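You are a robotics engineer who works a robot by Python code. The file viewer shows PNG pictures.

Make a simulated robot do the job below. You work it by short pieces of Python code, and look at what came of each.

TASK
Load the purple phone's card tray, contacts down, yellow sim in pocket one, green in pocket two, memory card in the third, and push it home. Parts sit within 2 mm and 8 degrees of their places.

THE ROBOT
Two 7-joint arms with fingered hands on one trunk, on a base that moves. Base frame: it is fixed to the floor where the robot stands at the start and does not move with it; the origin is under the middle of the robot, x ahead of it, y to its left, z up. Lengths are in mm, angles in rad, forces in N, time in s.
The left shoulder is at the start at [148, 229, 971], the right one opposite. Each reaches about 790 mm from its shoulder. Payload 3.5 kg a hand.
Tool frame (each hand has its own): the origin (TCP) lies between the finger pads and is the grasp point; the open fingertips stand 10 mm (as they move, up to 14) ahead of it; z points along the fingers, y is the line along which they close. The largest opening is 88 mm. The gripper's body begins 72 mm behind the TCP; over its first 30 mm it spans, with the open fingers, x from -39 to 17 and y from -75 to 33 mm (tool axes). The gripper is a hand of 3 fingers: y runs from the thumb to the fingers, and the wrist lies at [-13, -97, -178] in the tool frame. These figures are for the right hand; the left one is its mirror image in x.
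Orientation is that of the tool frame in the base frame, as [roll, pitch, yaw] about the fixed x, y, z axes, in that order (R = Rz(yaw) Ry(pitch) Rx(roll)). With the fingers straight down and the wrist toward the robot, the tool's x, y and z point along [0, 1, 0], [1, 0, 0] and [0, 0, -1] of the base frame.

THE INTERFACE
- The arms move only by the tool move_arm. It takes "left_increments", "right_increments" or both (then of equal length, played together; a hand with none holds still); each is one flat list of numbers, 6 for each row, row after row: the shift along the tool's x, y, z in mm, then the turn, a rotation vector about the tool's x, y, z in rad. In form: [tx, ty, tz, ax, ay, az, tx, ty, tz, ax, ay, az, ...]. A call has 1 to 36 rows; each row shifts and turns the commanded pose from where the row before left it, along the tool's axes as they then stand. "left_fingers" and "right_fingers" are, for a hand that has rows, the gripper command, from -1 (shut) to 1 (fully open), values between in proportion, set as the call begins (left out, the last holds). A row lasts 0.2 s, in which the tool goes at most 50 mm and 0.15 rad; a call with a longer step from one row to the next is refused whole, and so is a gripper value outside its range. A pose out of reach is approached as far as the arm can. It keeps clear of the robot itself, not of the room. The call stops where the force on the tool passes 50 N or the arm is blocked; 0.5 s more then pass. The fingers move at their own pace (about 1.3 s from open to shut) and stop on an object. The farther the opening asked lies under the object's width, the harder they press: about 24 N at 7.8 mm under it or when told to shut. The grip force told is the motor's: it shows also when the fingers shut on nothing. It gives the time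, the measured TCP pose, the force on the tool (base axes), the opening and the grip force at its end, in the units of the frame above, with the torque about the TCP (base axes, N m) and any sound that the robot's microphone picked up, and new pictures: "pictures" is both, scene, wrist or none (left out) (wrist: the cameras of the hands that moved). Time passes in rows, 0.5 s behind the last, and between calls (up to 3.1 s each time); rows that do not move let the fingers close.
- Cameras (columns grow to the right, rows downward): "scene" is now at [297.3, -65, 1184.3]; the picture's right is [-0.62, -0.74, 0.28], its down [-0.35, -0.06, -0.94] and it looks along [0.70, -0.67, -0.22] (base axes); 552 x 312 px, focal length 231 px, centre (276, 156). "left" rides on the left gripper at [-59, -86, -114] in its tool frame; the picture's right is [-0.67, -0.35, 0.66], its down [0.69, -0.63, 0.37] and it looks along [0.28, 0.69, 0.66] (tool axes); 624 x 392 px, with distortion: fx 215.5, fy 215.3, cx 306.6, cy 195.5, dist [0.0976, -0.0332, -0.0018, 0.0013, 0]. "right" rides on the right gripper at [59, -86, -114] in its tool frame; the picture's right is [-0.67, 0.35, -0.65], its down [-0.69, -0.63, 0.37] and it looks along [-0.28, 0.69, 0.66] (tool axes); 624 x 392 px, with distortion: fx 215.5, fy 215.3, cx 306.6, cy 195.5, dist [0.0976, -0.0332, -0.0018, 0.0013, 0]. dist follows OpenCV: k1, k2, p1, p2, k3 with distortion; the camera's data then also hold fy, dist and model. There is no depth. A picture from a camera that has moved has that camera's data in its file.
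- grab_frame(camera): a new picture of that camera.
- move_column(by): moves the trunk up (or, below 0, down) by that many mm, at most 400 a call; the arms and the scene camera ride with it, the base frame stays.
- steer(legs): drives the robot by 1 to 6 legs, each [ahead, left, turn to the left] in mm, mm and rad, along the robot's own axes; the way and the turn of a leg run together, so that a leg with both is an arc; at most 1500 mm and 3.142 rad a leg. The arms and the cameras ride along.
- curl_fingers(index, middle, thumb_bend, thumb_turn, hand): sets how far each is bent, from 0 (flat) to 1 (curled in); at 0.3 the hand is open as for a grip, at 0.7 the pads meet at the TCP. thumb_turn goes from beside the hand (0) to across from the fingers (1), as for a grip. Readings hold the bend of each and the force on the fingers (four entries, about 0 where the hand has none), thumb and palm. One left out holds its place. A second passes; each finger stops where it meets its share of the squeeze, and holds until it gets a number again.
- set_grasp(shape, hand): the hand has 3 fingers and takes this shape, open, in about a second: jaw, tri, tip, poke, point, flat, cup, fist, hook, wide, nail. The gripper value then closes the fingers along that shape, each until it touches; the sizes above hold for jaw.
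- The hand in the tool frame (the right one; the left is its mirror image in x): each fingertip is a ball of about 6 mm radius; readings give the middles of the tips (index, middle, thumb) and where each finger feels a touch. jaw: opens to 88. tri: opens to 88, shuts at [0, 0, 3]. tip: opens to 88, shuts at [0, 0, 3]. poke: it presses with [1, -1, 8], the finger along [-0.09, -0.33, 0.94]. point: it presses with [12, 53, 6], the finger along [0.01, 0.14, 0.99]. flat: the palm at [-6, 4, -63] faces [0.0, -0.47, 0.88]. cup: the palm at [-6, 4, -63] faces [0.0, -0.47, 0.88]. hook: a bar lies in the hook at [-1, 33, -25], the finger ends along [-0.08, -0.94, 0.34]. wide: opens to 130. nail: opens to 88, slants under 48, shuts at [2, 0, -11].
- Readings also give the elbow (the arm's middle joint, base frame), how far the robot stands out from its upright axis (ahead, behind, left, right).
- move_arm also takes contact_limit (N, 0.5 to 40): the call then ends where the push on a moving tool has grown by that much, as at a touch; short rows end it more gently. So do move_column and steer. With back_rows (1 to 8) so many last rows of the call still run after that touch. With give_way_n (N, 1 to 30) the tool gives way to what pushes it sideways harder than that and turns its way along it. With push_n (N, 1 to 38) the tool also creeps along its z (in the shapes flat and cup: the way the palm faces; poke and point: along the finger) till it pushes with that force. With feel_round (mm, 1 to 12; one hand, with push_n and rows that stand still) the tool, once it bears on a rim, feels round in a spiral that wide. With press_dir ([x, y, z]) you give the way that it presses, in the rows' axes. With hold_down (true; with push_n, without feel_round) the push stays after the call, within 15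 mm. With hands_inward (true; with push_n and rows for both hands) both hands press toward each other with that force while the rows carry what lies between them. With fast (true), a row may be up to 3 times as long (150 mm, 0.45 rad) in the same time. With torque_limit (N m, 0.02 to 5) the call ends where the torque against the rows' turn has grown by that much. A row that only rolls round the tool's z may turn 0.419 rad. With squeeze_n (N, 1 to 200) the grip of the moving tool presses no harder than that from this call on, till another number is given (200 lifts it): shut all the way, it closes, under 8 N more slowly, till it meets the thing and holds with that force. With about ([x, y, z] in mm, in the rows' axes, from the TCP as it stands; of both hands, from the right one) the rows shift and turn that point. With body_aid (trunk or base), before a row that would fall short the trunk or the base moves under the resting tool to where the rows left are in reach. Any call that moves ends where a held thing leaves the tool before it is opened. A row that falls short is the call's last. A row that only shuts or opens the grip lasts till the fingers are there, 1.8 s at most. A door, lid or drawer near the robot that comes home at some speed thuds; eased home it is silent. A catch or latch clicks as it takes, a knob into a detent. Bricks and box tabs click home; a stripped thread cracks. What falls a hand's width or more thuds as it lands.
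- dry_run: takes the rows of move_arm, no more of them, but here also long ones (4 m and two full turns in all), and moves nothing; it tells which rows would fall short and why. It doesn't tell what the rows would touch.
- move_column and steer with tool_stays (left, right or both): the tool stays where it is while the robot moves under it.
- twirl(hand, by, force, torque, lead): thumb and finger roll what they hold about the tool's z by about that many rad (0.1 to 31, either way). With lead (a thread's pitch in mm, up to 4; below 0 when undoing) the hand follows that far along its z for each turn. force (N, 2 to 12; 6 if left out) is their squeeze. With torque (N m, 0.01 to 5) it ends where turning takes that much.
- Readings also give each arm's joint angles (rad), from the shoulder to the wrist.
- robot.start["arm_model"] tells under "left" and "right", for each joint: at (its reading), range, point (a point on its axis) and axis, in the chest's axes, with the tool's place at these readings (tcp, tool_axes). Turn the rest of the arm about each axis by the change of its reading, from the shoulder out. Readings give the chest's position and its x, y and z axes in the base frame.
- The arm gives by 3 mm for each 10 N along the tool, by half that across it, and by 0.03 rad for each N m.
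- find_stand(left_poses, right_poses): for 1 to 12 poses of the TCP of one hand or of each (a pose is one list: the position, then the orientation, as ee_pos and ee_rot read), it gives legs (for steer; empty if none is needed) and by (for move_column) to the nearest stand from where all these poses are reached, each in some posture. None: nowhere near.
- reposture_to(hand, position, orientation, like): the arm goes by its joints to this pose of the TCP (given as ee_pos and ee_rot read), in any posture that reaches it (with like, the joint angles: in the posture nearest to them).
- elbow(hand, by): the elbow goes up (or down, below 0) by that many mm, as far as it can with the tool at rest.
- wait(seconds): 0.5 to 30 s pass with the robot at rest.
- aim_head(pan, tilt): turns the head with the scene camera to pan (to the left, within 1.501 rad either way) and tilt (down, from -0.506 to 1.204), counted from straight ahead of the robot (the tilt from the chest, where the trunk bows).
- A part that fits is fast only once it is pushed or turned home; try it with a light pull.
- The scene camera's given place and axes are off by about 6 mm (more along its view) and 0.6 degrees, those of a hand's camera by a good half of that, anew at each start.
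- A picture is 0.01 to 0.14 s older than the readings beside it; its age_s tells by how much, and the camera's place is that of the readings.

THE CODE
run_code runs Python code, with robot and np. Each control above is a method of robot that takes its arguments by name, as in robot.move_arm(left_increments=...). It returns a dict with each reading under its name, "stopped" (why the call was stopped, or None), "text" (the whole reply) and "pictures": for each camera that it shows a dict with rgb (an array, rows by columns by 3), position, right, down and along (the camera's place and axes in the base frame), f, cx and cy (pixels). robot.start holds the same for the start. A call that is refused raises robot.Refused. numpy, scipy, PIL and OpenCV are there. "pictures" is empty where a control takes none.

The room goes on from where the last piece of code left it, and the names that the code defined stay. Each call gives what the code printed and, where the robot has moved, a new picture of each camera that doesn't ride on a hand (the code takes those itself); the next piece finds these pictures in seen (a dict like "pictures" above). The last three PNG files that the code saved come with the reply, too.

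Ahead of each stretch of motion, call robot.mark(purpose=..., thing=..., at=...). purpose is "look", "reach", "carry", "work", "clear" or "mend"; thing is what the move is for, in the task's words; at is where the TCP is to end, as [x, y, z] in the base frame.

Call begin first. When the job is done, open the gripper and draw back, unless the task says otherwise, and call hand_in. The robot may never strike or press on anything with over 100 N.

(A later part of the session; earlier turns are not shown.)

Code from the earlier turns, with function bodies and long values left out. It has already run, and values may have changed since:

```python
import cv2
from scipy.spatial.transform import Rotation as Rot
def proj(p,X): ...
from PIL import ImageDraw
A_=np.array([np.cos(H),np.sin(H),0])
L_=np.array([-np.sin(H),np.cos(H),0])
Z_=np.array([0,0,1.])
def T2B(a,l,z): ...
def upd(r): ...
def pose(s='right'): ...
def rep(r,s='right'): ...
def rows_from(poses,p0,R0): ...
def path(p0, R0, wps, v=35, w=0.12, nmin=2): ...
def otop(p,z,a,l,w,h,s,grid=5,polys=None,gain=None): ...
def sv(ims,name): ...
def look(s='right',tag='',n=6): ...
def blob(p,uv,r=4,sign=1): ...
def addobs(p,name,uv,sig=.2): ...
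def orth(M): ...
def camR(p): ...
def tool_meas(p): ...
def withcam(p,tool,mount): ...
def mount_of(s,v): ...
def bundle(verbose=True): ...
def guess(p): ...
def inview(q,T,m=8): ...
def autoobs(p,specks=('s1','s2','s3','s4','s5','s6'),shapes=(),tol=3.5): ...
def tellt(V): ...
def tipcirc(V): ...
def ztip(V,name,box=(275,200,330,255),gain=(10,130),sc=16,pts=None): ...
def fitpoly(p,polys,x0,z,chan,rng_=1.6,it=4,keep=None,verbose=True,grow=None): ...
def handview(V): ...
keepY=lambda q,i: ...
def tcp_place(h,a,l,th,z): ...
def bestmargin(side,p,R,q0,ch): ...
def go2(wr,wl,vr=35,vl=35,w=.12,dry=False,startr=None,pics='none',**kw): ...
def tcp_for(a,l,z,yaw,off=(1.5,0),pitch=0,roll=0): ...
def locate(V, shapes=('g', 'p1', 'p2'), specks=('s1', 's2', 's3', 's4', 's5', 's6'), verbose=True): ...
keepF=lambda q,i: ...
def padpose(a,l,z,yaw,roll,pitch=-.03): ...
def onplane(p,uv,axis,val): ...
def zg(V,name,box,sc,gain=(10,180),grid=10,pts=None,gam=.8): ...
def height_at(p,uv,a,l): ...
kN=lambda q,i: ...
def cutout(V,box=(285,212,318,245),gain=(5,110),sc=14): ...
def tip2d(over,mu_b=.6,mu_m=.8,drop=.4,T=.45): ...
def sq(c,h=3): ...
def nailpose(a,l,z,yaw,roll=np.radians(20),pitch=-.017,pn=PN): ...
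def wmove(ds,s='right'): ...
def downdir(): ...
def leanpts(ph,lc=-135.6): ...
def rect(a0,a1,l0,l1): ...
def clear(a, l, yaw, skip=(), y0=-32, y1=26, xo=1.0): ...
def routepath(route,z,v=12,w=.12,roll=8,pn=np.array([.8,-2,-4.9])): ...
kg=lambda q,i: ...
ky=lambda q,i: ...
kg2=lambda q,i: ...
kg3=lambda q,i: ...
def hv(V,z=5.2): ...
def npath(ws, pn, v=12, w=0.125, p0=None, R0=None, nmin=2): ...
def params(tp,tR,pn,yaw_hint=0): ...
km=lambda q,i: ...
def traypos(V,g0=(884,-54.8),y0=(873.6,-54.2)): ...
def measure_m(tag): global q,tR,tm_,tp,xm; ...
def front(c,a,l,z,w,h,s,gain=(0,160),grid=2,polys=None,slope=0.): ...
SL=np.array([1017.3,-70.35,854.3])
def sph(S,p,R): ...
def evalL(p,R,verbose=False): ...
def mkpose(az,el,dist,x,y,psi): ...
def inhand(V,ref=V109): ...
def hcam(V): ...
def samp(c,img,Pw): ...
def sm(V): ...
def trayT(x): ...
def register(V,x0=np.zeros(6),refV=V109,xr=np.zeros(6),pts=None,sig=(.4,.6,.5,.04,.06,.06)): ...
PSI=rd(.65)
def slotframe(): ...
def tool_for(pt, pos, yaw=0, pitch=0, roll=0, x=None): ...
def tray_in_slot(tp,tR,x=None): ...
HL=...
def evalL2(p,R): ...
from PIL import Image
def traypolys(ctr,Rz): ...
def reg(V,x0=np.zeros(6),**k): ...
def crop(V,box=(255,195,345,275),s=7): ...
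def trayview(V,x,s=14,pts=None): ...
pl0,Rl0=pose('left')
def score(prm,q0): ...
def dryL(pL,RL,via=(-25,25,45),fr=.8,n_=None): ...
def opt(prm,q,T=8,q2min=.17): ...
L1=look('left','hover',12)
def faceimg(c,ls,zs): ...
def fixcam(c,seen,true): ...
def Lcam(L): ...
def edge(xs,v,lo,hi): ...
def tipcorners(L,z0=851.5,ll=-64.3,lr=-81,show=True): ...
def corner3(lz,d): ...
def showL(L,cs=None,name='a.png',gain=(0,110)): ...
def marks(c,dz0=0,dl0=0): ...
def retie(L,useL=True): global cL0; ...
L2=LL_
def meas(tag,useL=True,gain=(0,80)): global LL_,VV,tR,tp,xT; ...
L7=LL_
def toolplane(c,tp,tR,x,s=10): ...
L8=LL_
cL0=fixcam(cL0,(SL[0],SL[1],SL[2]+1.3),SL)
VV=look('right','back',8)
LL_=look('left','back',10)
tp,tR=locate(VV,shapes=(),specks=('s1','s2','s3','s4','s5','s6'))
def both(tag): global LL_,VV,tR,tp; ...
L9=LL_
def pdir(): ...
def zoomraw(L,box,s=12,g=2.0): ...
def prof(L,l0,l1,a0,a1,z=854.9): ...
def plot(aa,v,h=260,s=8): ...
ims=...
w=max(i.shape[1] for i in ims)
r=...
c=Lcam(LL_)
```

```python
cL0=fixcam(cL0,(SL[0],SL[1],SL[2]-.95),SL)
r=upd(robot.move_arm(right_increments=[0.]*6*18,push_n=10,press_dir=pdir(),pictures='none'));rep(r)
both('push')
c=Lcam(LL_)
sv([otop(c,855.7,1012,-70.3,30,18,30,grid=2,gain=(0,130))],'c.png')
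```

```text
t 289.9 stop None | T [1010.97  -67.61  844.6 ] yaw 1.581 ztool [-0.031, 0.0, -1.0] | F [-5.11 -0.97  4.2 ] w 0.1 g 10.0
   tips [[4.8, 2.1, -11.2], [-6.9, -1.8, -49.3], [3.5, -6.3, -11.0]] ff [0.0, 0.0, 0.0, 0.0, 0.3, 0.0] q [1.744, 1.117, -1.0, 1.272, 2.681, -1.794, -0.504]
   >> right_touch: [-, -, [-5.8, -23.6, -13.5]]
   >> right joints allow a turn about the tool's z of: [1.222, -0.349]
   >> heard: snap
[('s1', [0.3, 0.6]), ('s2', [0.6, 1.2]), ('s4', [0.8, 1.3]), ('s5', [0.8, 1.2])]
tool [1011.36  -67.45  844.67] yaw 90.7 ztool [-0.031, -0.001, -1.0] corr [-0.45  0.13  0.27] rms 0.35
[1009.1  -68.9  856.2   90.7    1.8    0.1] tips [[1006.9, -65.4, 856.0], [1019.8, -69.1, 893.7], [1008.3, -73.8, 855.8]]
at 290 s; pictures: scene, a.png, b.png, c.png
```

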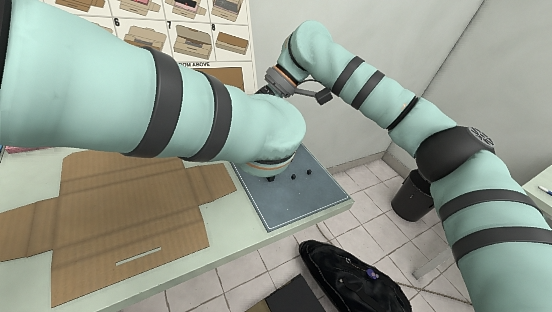

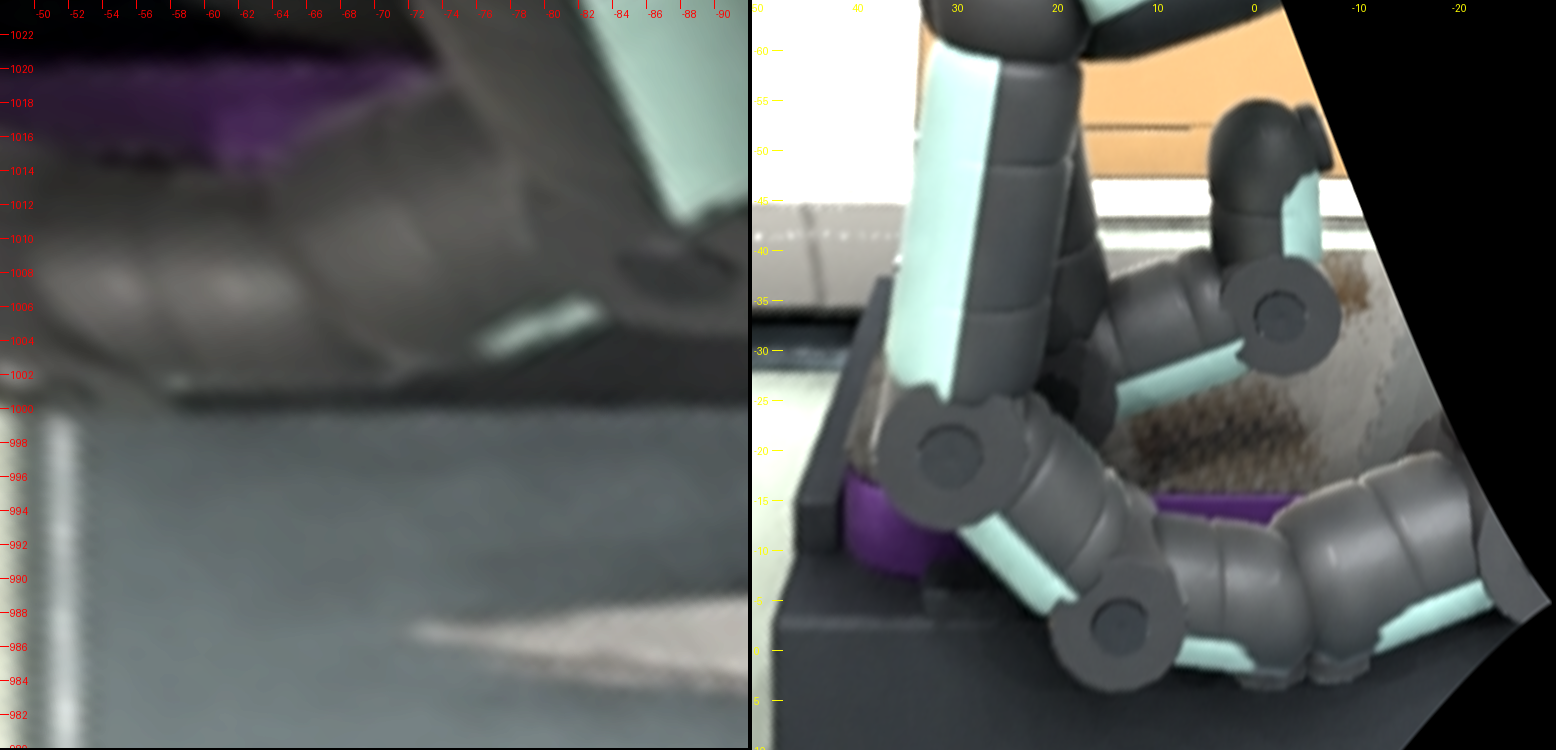

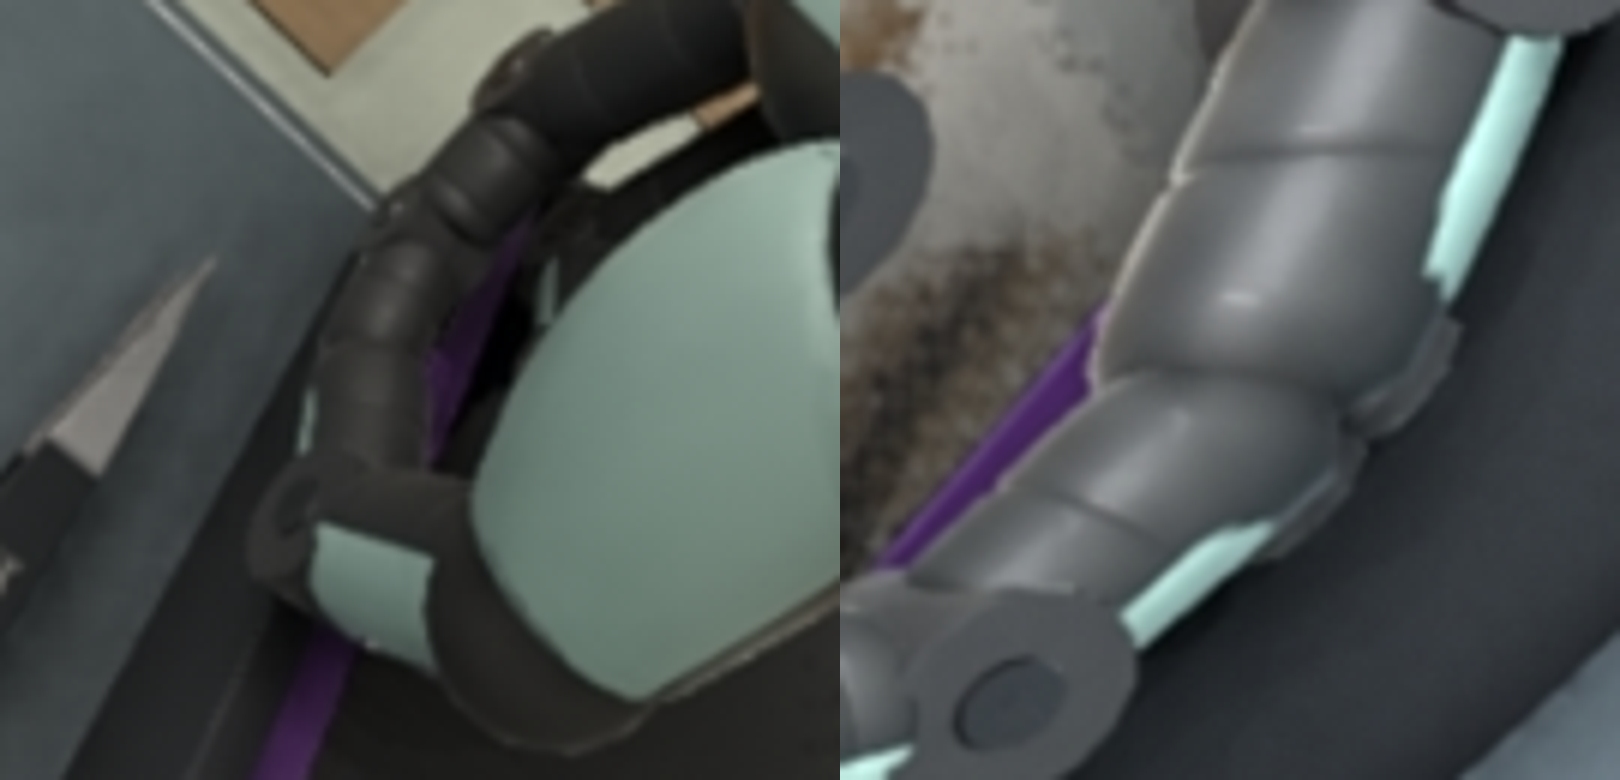

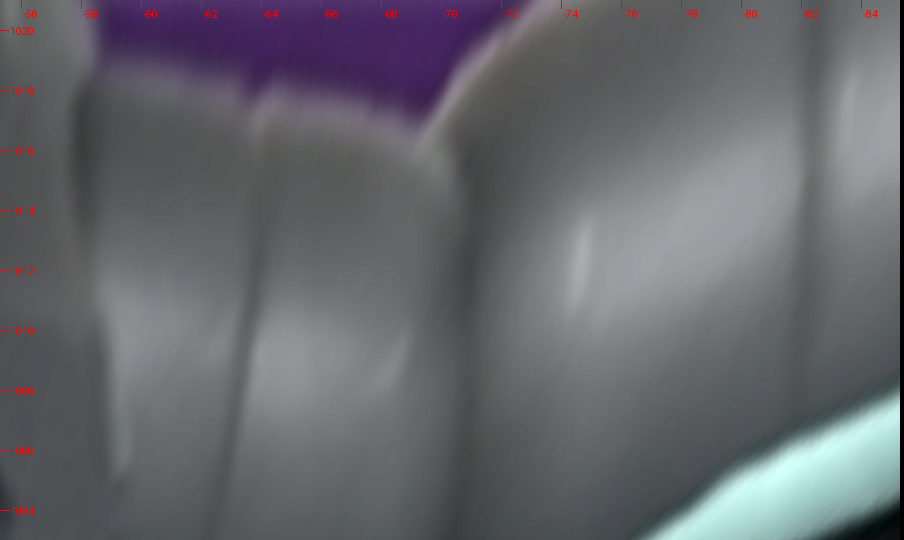

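```python
W=[(tp+T2B(-6,0,1.5),tR),(tp+T2B(-17,-6,14),tR),(tp+T2B(-28,-55,70),tR)]
P=path(tp,tR,W,v=12,w=.1);plx,Rlx=pose('left');Y,r2=sph(HL,plx,Rlx)
HO=np.array(HL,float)*[-1,1,1,1]
print([round((np.linalg.norm(sph(HO,*x)[0][:,None]-Y[None],axis=2)-HO[:,3][:,None]-r2[None]).min()) for x in P])
rows=rows_from(P,tp,tR);t=robot.dry_run(right_increments=rows)['text'].split('\n')[0];print(t);assert t.startswith('every')
robot.mark(purpose='clear',thing='card tray',at=[float(v) for v in W[-1][0]])
n1=3
r=upd(robot.move_arm(right_increments=rows[:6*n1],pictures='none')) if False else None
r=upd(robot.move_arm(right_increments=rows,right_fingers=-0.35,squeeze_n=200,pictures='none'));rep(r)
VV=look('right','home',12);L12=look('left','home',20)
c=Lcam(L12)
Image.fromarray(np.vstack([front(c,SL[0],SL[1],SL[2]-1,36,16,30,gain=(0,130),slope=-np.tan(PSI)),otop(c,855.7,1015,-70.3,36,14,30,grid=2,gain=(0,130))])).save('a.png')
sv([zoomraw(L12,(500,20,600,120),8,2.0),np.array(Image.fromarray(VV['rgb']).resize((1248,784),Image.LANCZOS))],'b.png')
```

```text
[30, 26, 21, 20, 22, 27, 31, 32, 36, 37]
every row is in reach
t 293.0 stop None | T [ 985.59 -120.59  912.7 ] yaw 1.584 ztool [-0.034, -0.001, -0.999] | F [-0.34  0.84 -0.1 ] w 28.0 g 0.0
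   tips [[1.0, 21.5, -9.5], [-7.4, -3.5, -40.2], [1.0, -21.5, -10.4]] ff [0.0, 0.1, 0.1, 0.1, 0.0, 0.1] q [1.796, 1.25, -0.901, 1.271, 2.871, -2.056, -0.36]
   >> right joints allow a turn about the tool's z of: [3.316, 0.0]
at 293 s; pictures: scene, a.png
```

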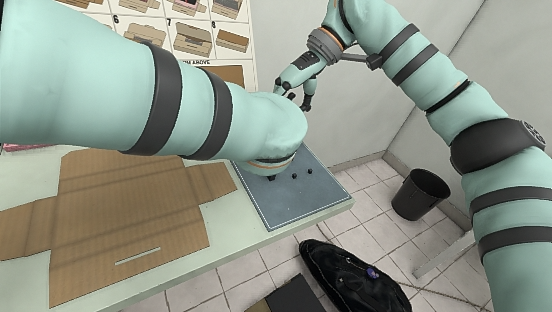

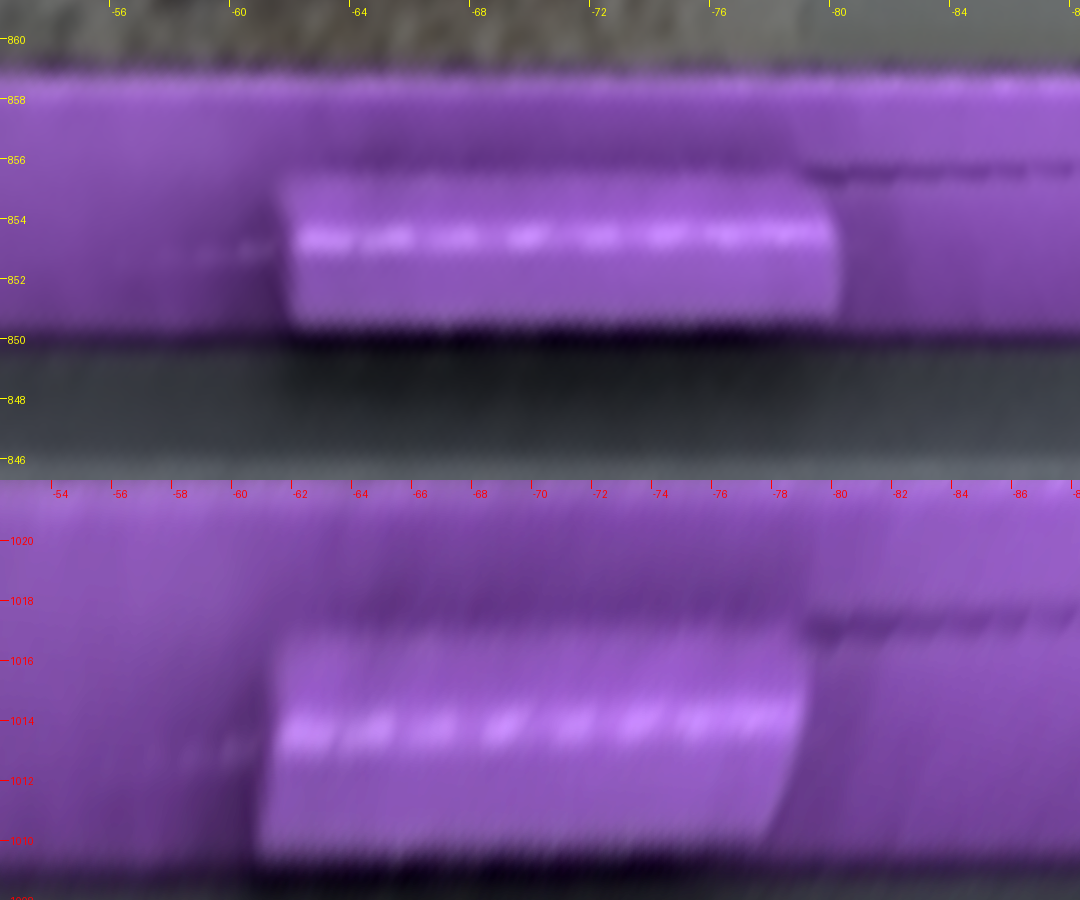

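```python
tp,tR=locate(VV,shapes=(),specks=('s1','s2','s3','s4','s5','s6'))
Image.fromarray(VV['rgb']).resize((1248,784),Image.LANCZOS).save('d.png')
Image.fromarray(np.clip(L12['fl']*1.4,0,255).astype(np.uint8)).resize((1248,784),Image.LANCZOS).save('e.png')
sv([otop(VV['c'],855.7,1015,-70.3,40,24,24,grid=2,gain=(0,150))],'f.png')
```

```text
[('s1', [0.7, -0.0]), ('s2', [1.1, 0.2]), ('s3', [1.3, 0.2]), ('s4', [1.2, 0.3]), ('s5', [1.2, 0.4]), ('s6', [2.5, 0.5])]
tool [ 984.81 -121.09  912.7 ] yaw 90.7 ztool [-0.033, -0.003, -0.999] corr [-0.7  -0.48  0.05] rms 0.51
at 293 s; pictures: d.png, e.png, f.png
```

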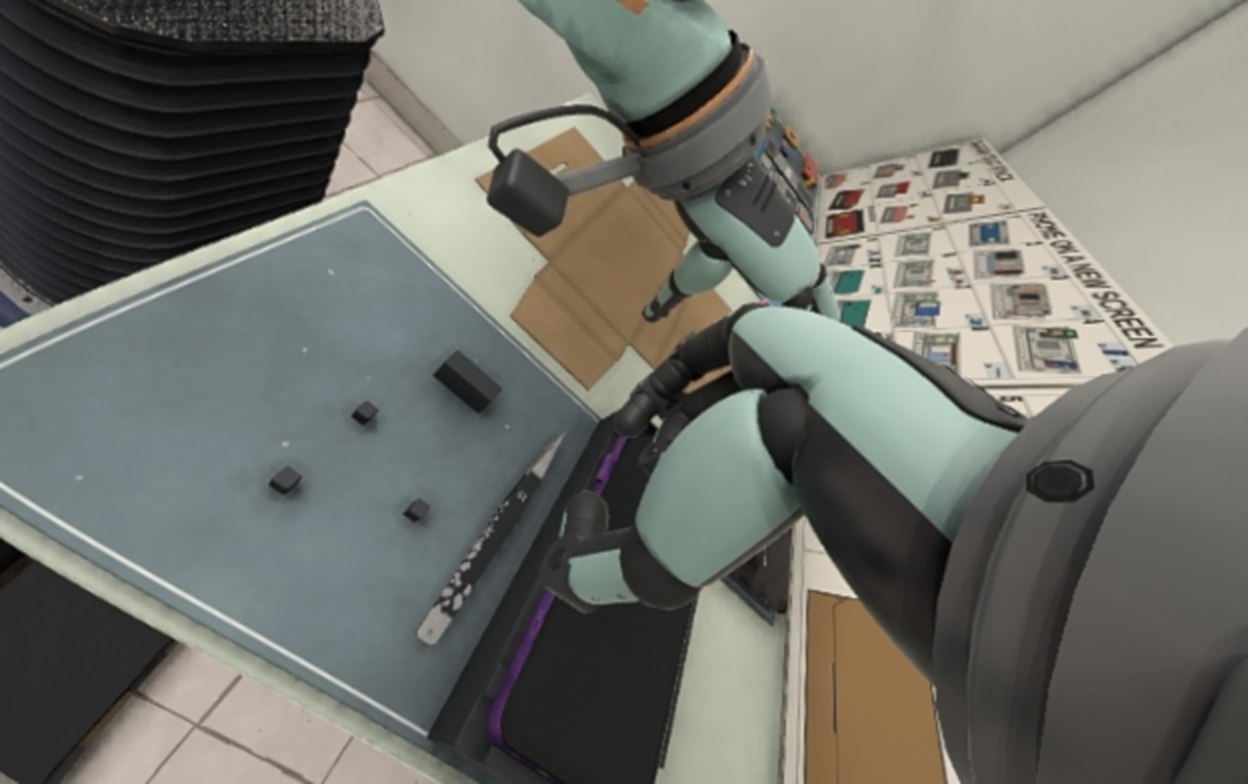

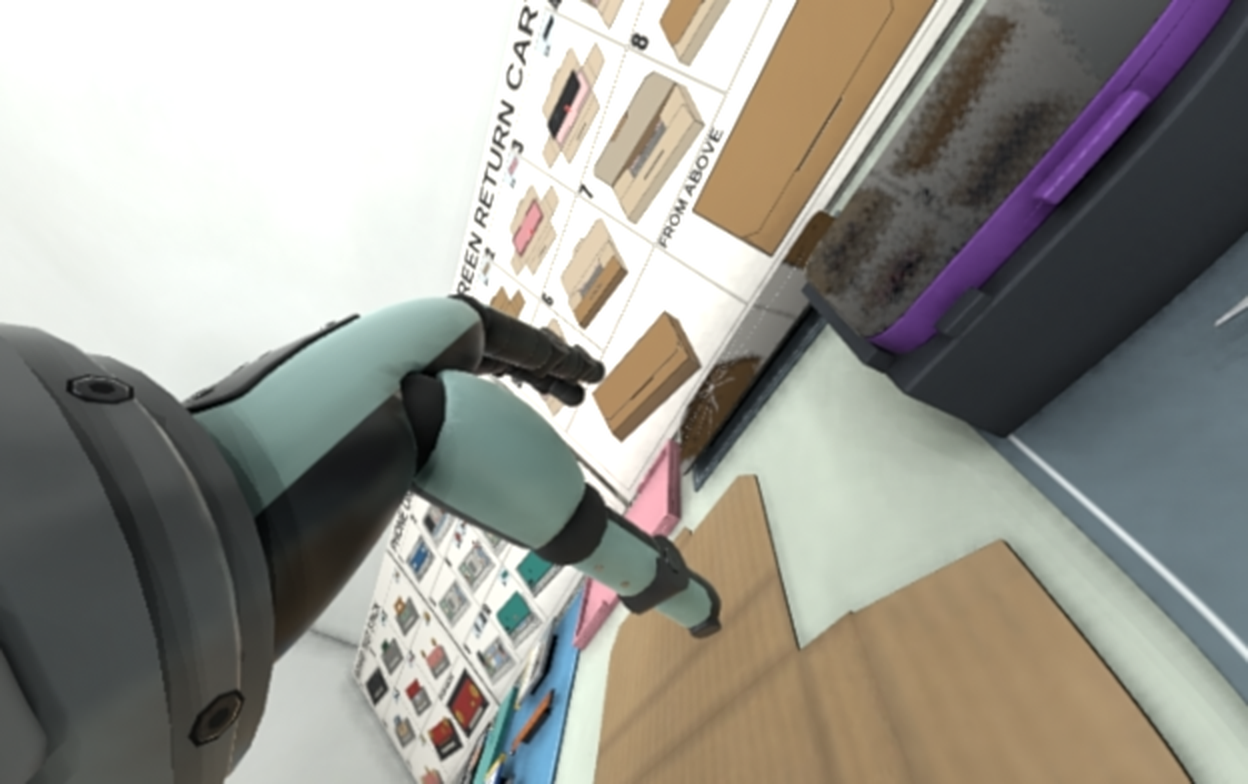

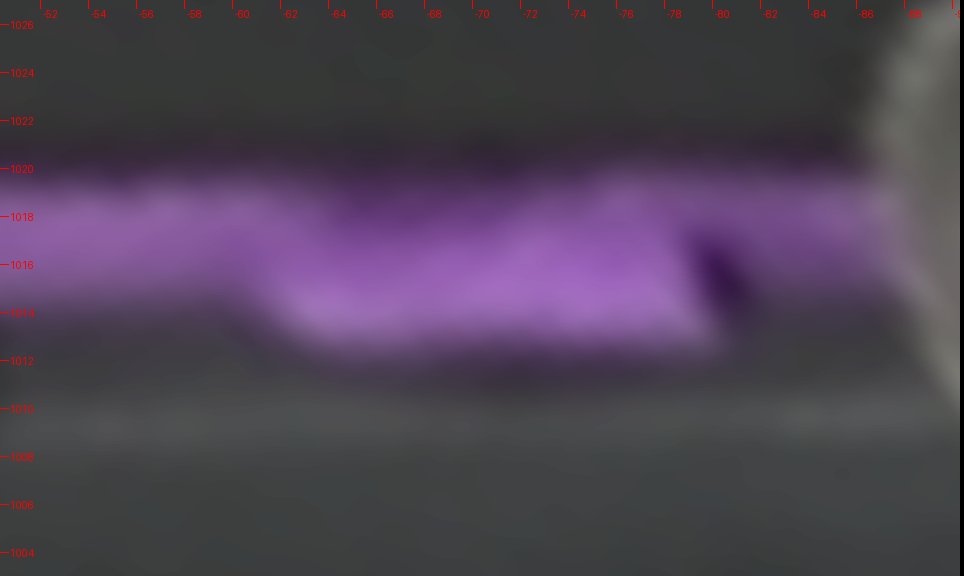

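```python
pr,Rr=pose('right');plx,Rlx=pose('left')
Rr2=Rr@Rot.from_rotvec([0,-.15,0]).as_matrix()
wr=[(T2B(950,-165,975),Rr2)]
Rl2=Rot.from_rotvec(.5*Rot.from_matrix(Rl0@Rlx.T).as_rotvec()).as_matrix()@Rlx
wl=[(plx+T2B(-20,22,40),Rot.from_rotvec(.15*Rot.from_matrix(Rl0@Rlx.T).as_rotvec()).as_matrix()@Rlx),(T2B(945,115,1020),Rl2)]
t=go2(wr,wl,vr=22,vl=28,w=.1,dry=True)
if t.startswith('every'):
    robot.mark(purpose='clear',thing='both hands from the phone',at=[float(v) for v in wr[0][0]])
    r=go2(wr,wl,vr=22,vl=28,w=.1,right_fingers=1.0)
    VV=look('right','end',6);Image.fromarray(VV['rgb']).resize((1248,784),Image.LANCZOS).save('d.png')
    S=look('scene','end',6);Image.fromarray(S['rgb'][90:250,190:380]).resize((190*6,160*6),Image.LANCZOS).save('e.png')
```

```text
8 right hand would fall short: row 6, 7 (row 6: joint 5 at its end (1 is at the shoulder); short by 14.0 mm and 0.017 rad; another posture of the arm reaches the last pose; with body_aid the robot looks for a place from which the rows are in reach)
left fingertips at the last pose, as now bent (base frame): [[961.0, -266.0, 1033.0], [967.0, -253.0, 1034.0], [874.0, -225.0, 1008.0]]
right fingertips at the last pose, as now bent (base frame): [[825.0, -487.0, 985.0], [820.0, -511.0, 1016.0], [810.0, -527.0, 986.0]]
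at 293 s; pictures: scene
```

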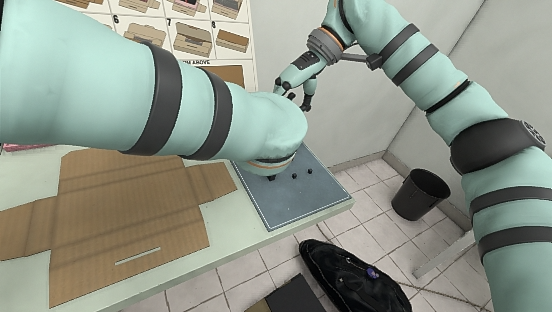

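```python
wr=[(T2B(950,-155,965),Rr@Rot.from_rotvec([0,-.25,.3]).as_matrix())]
t=go2(wr,wl,vr=22,vl=28,w=.1,dry=True)
if t.startswith('every'):
    robot.mark(purpose='clear',thing='both hands from the phone',at=[float(v) for v in wr[0][0]])
    r=go2(wr,wl,vr=22,vl=28,w=.1,right_fingers=1.0)
    VV=look('right','end',6);Image.fromarray(VV['rgb']).resize((1248,784),Image.LANCZOS).save('d.png')
    S=look('scene','end',6);Image.fromarray(S['rgb'][90:250,190:380]).resize((190*6,160*6),Image.LANCZOS).save('e.png')
```

```text
8 every row is in reach
left fingertips at the last pose, as now bent (base frame): [[961.0, -266.0, 1033.0], [967.0, -253.0, 1034.0], [874.0, -225.0, 1008.0]]
right fingertips at the last pose, as now bent (base frame): [[833.0, -481.0, 976.0], [819.0, -501.0, 1006.0], [807.0, -513.0, 976.0]]
t 295.4 stop None | T [ 949.77 -154.81  964.6 ] yaw 1.290 ztool [0.212, -0.04, -0.977] | F [-0.67  0.05 -1.1 ] w 87.5 g 0.1
   tips [[0.4, 50.3, 1.2], [-7.4, -3.5, -40.2], [-0.1, -50.4, 1.2]] ff [0.0, 0.0, 0.1, 0.0, 0.0, 0.0] q [1.669, 1.583, -0.719, 1.649, 2.628, -1.66, -0.323]
   >> left joints allow a turn about the tool's z of: [0.873, -1.047]
   >> right joints allow a turn about the tool's z of: [2.443, -0.349]
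t 295.4 stop None | T [ 944.11  116.   1022.7 ] yaw 0.002 ztool [0.264, 0.174, -0.949] | F [-0.78 -0.21 -0.8 ] w 87.3 g 0.0
   tips [[-4.9, 48.5, 2.0], [8.7, 50.3, 3.4], [0.0, -49.6, 1.5]] ff [0.0, 0.0, 0.1, 0.0, 0.0, 0.1] q [2.831, 0.695, -1.698, 1.73, -2.251, 1.888, -2.169]
   >> left joints allow a turn about the tool's z of: [0.873, -1.047]
   >> right joints allow a turn about the tool's z of: [2.443, -0.349]
at 295 s; pictures: scene, d.png, e.png
```

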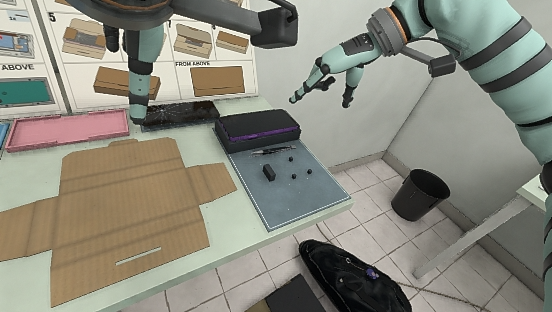

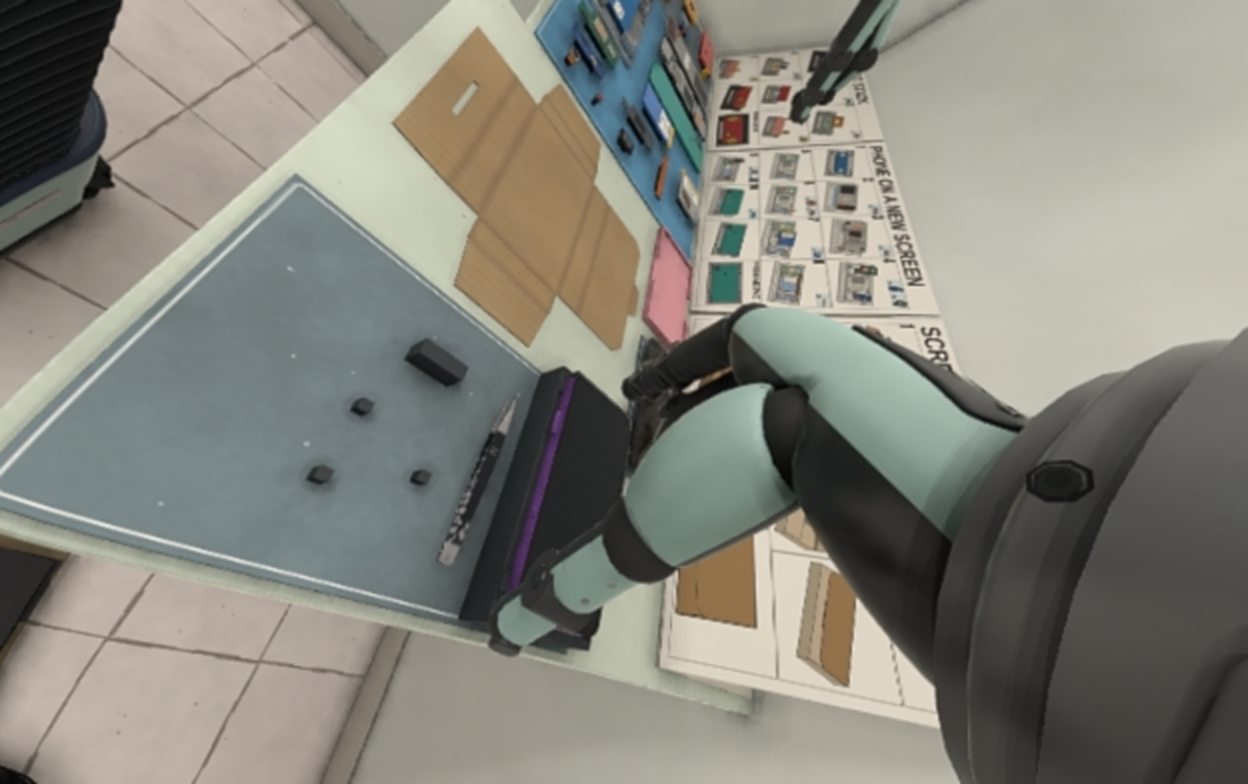

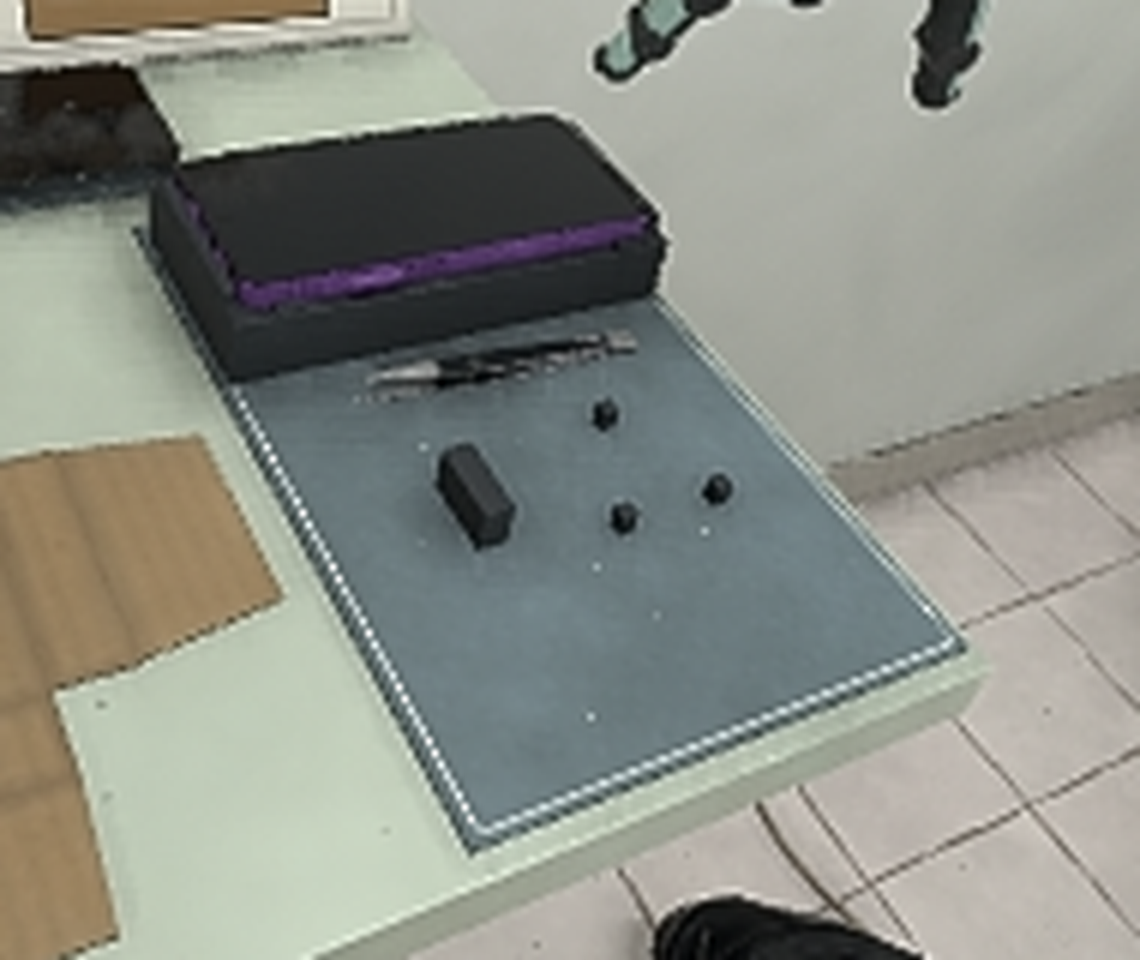

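Request:
hand_in()

```text
Handed in.
```

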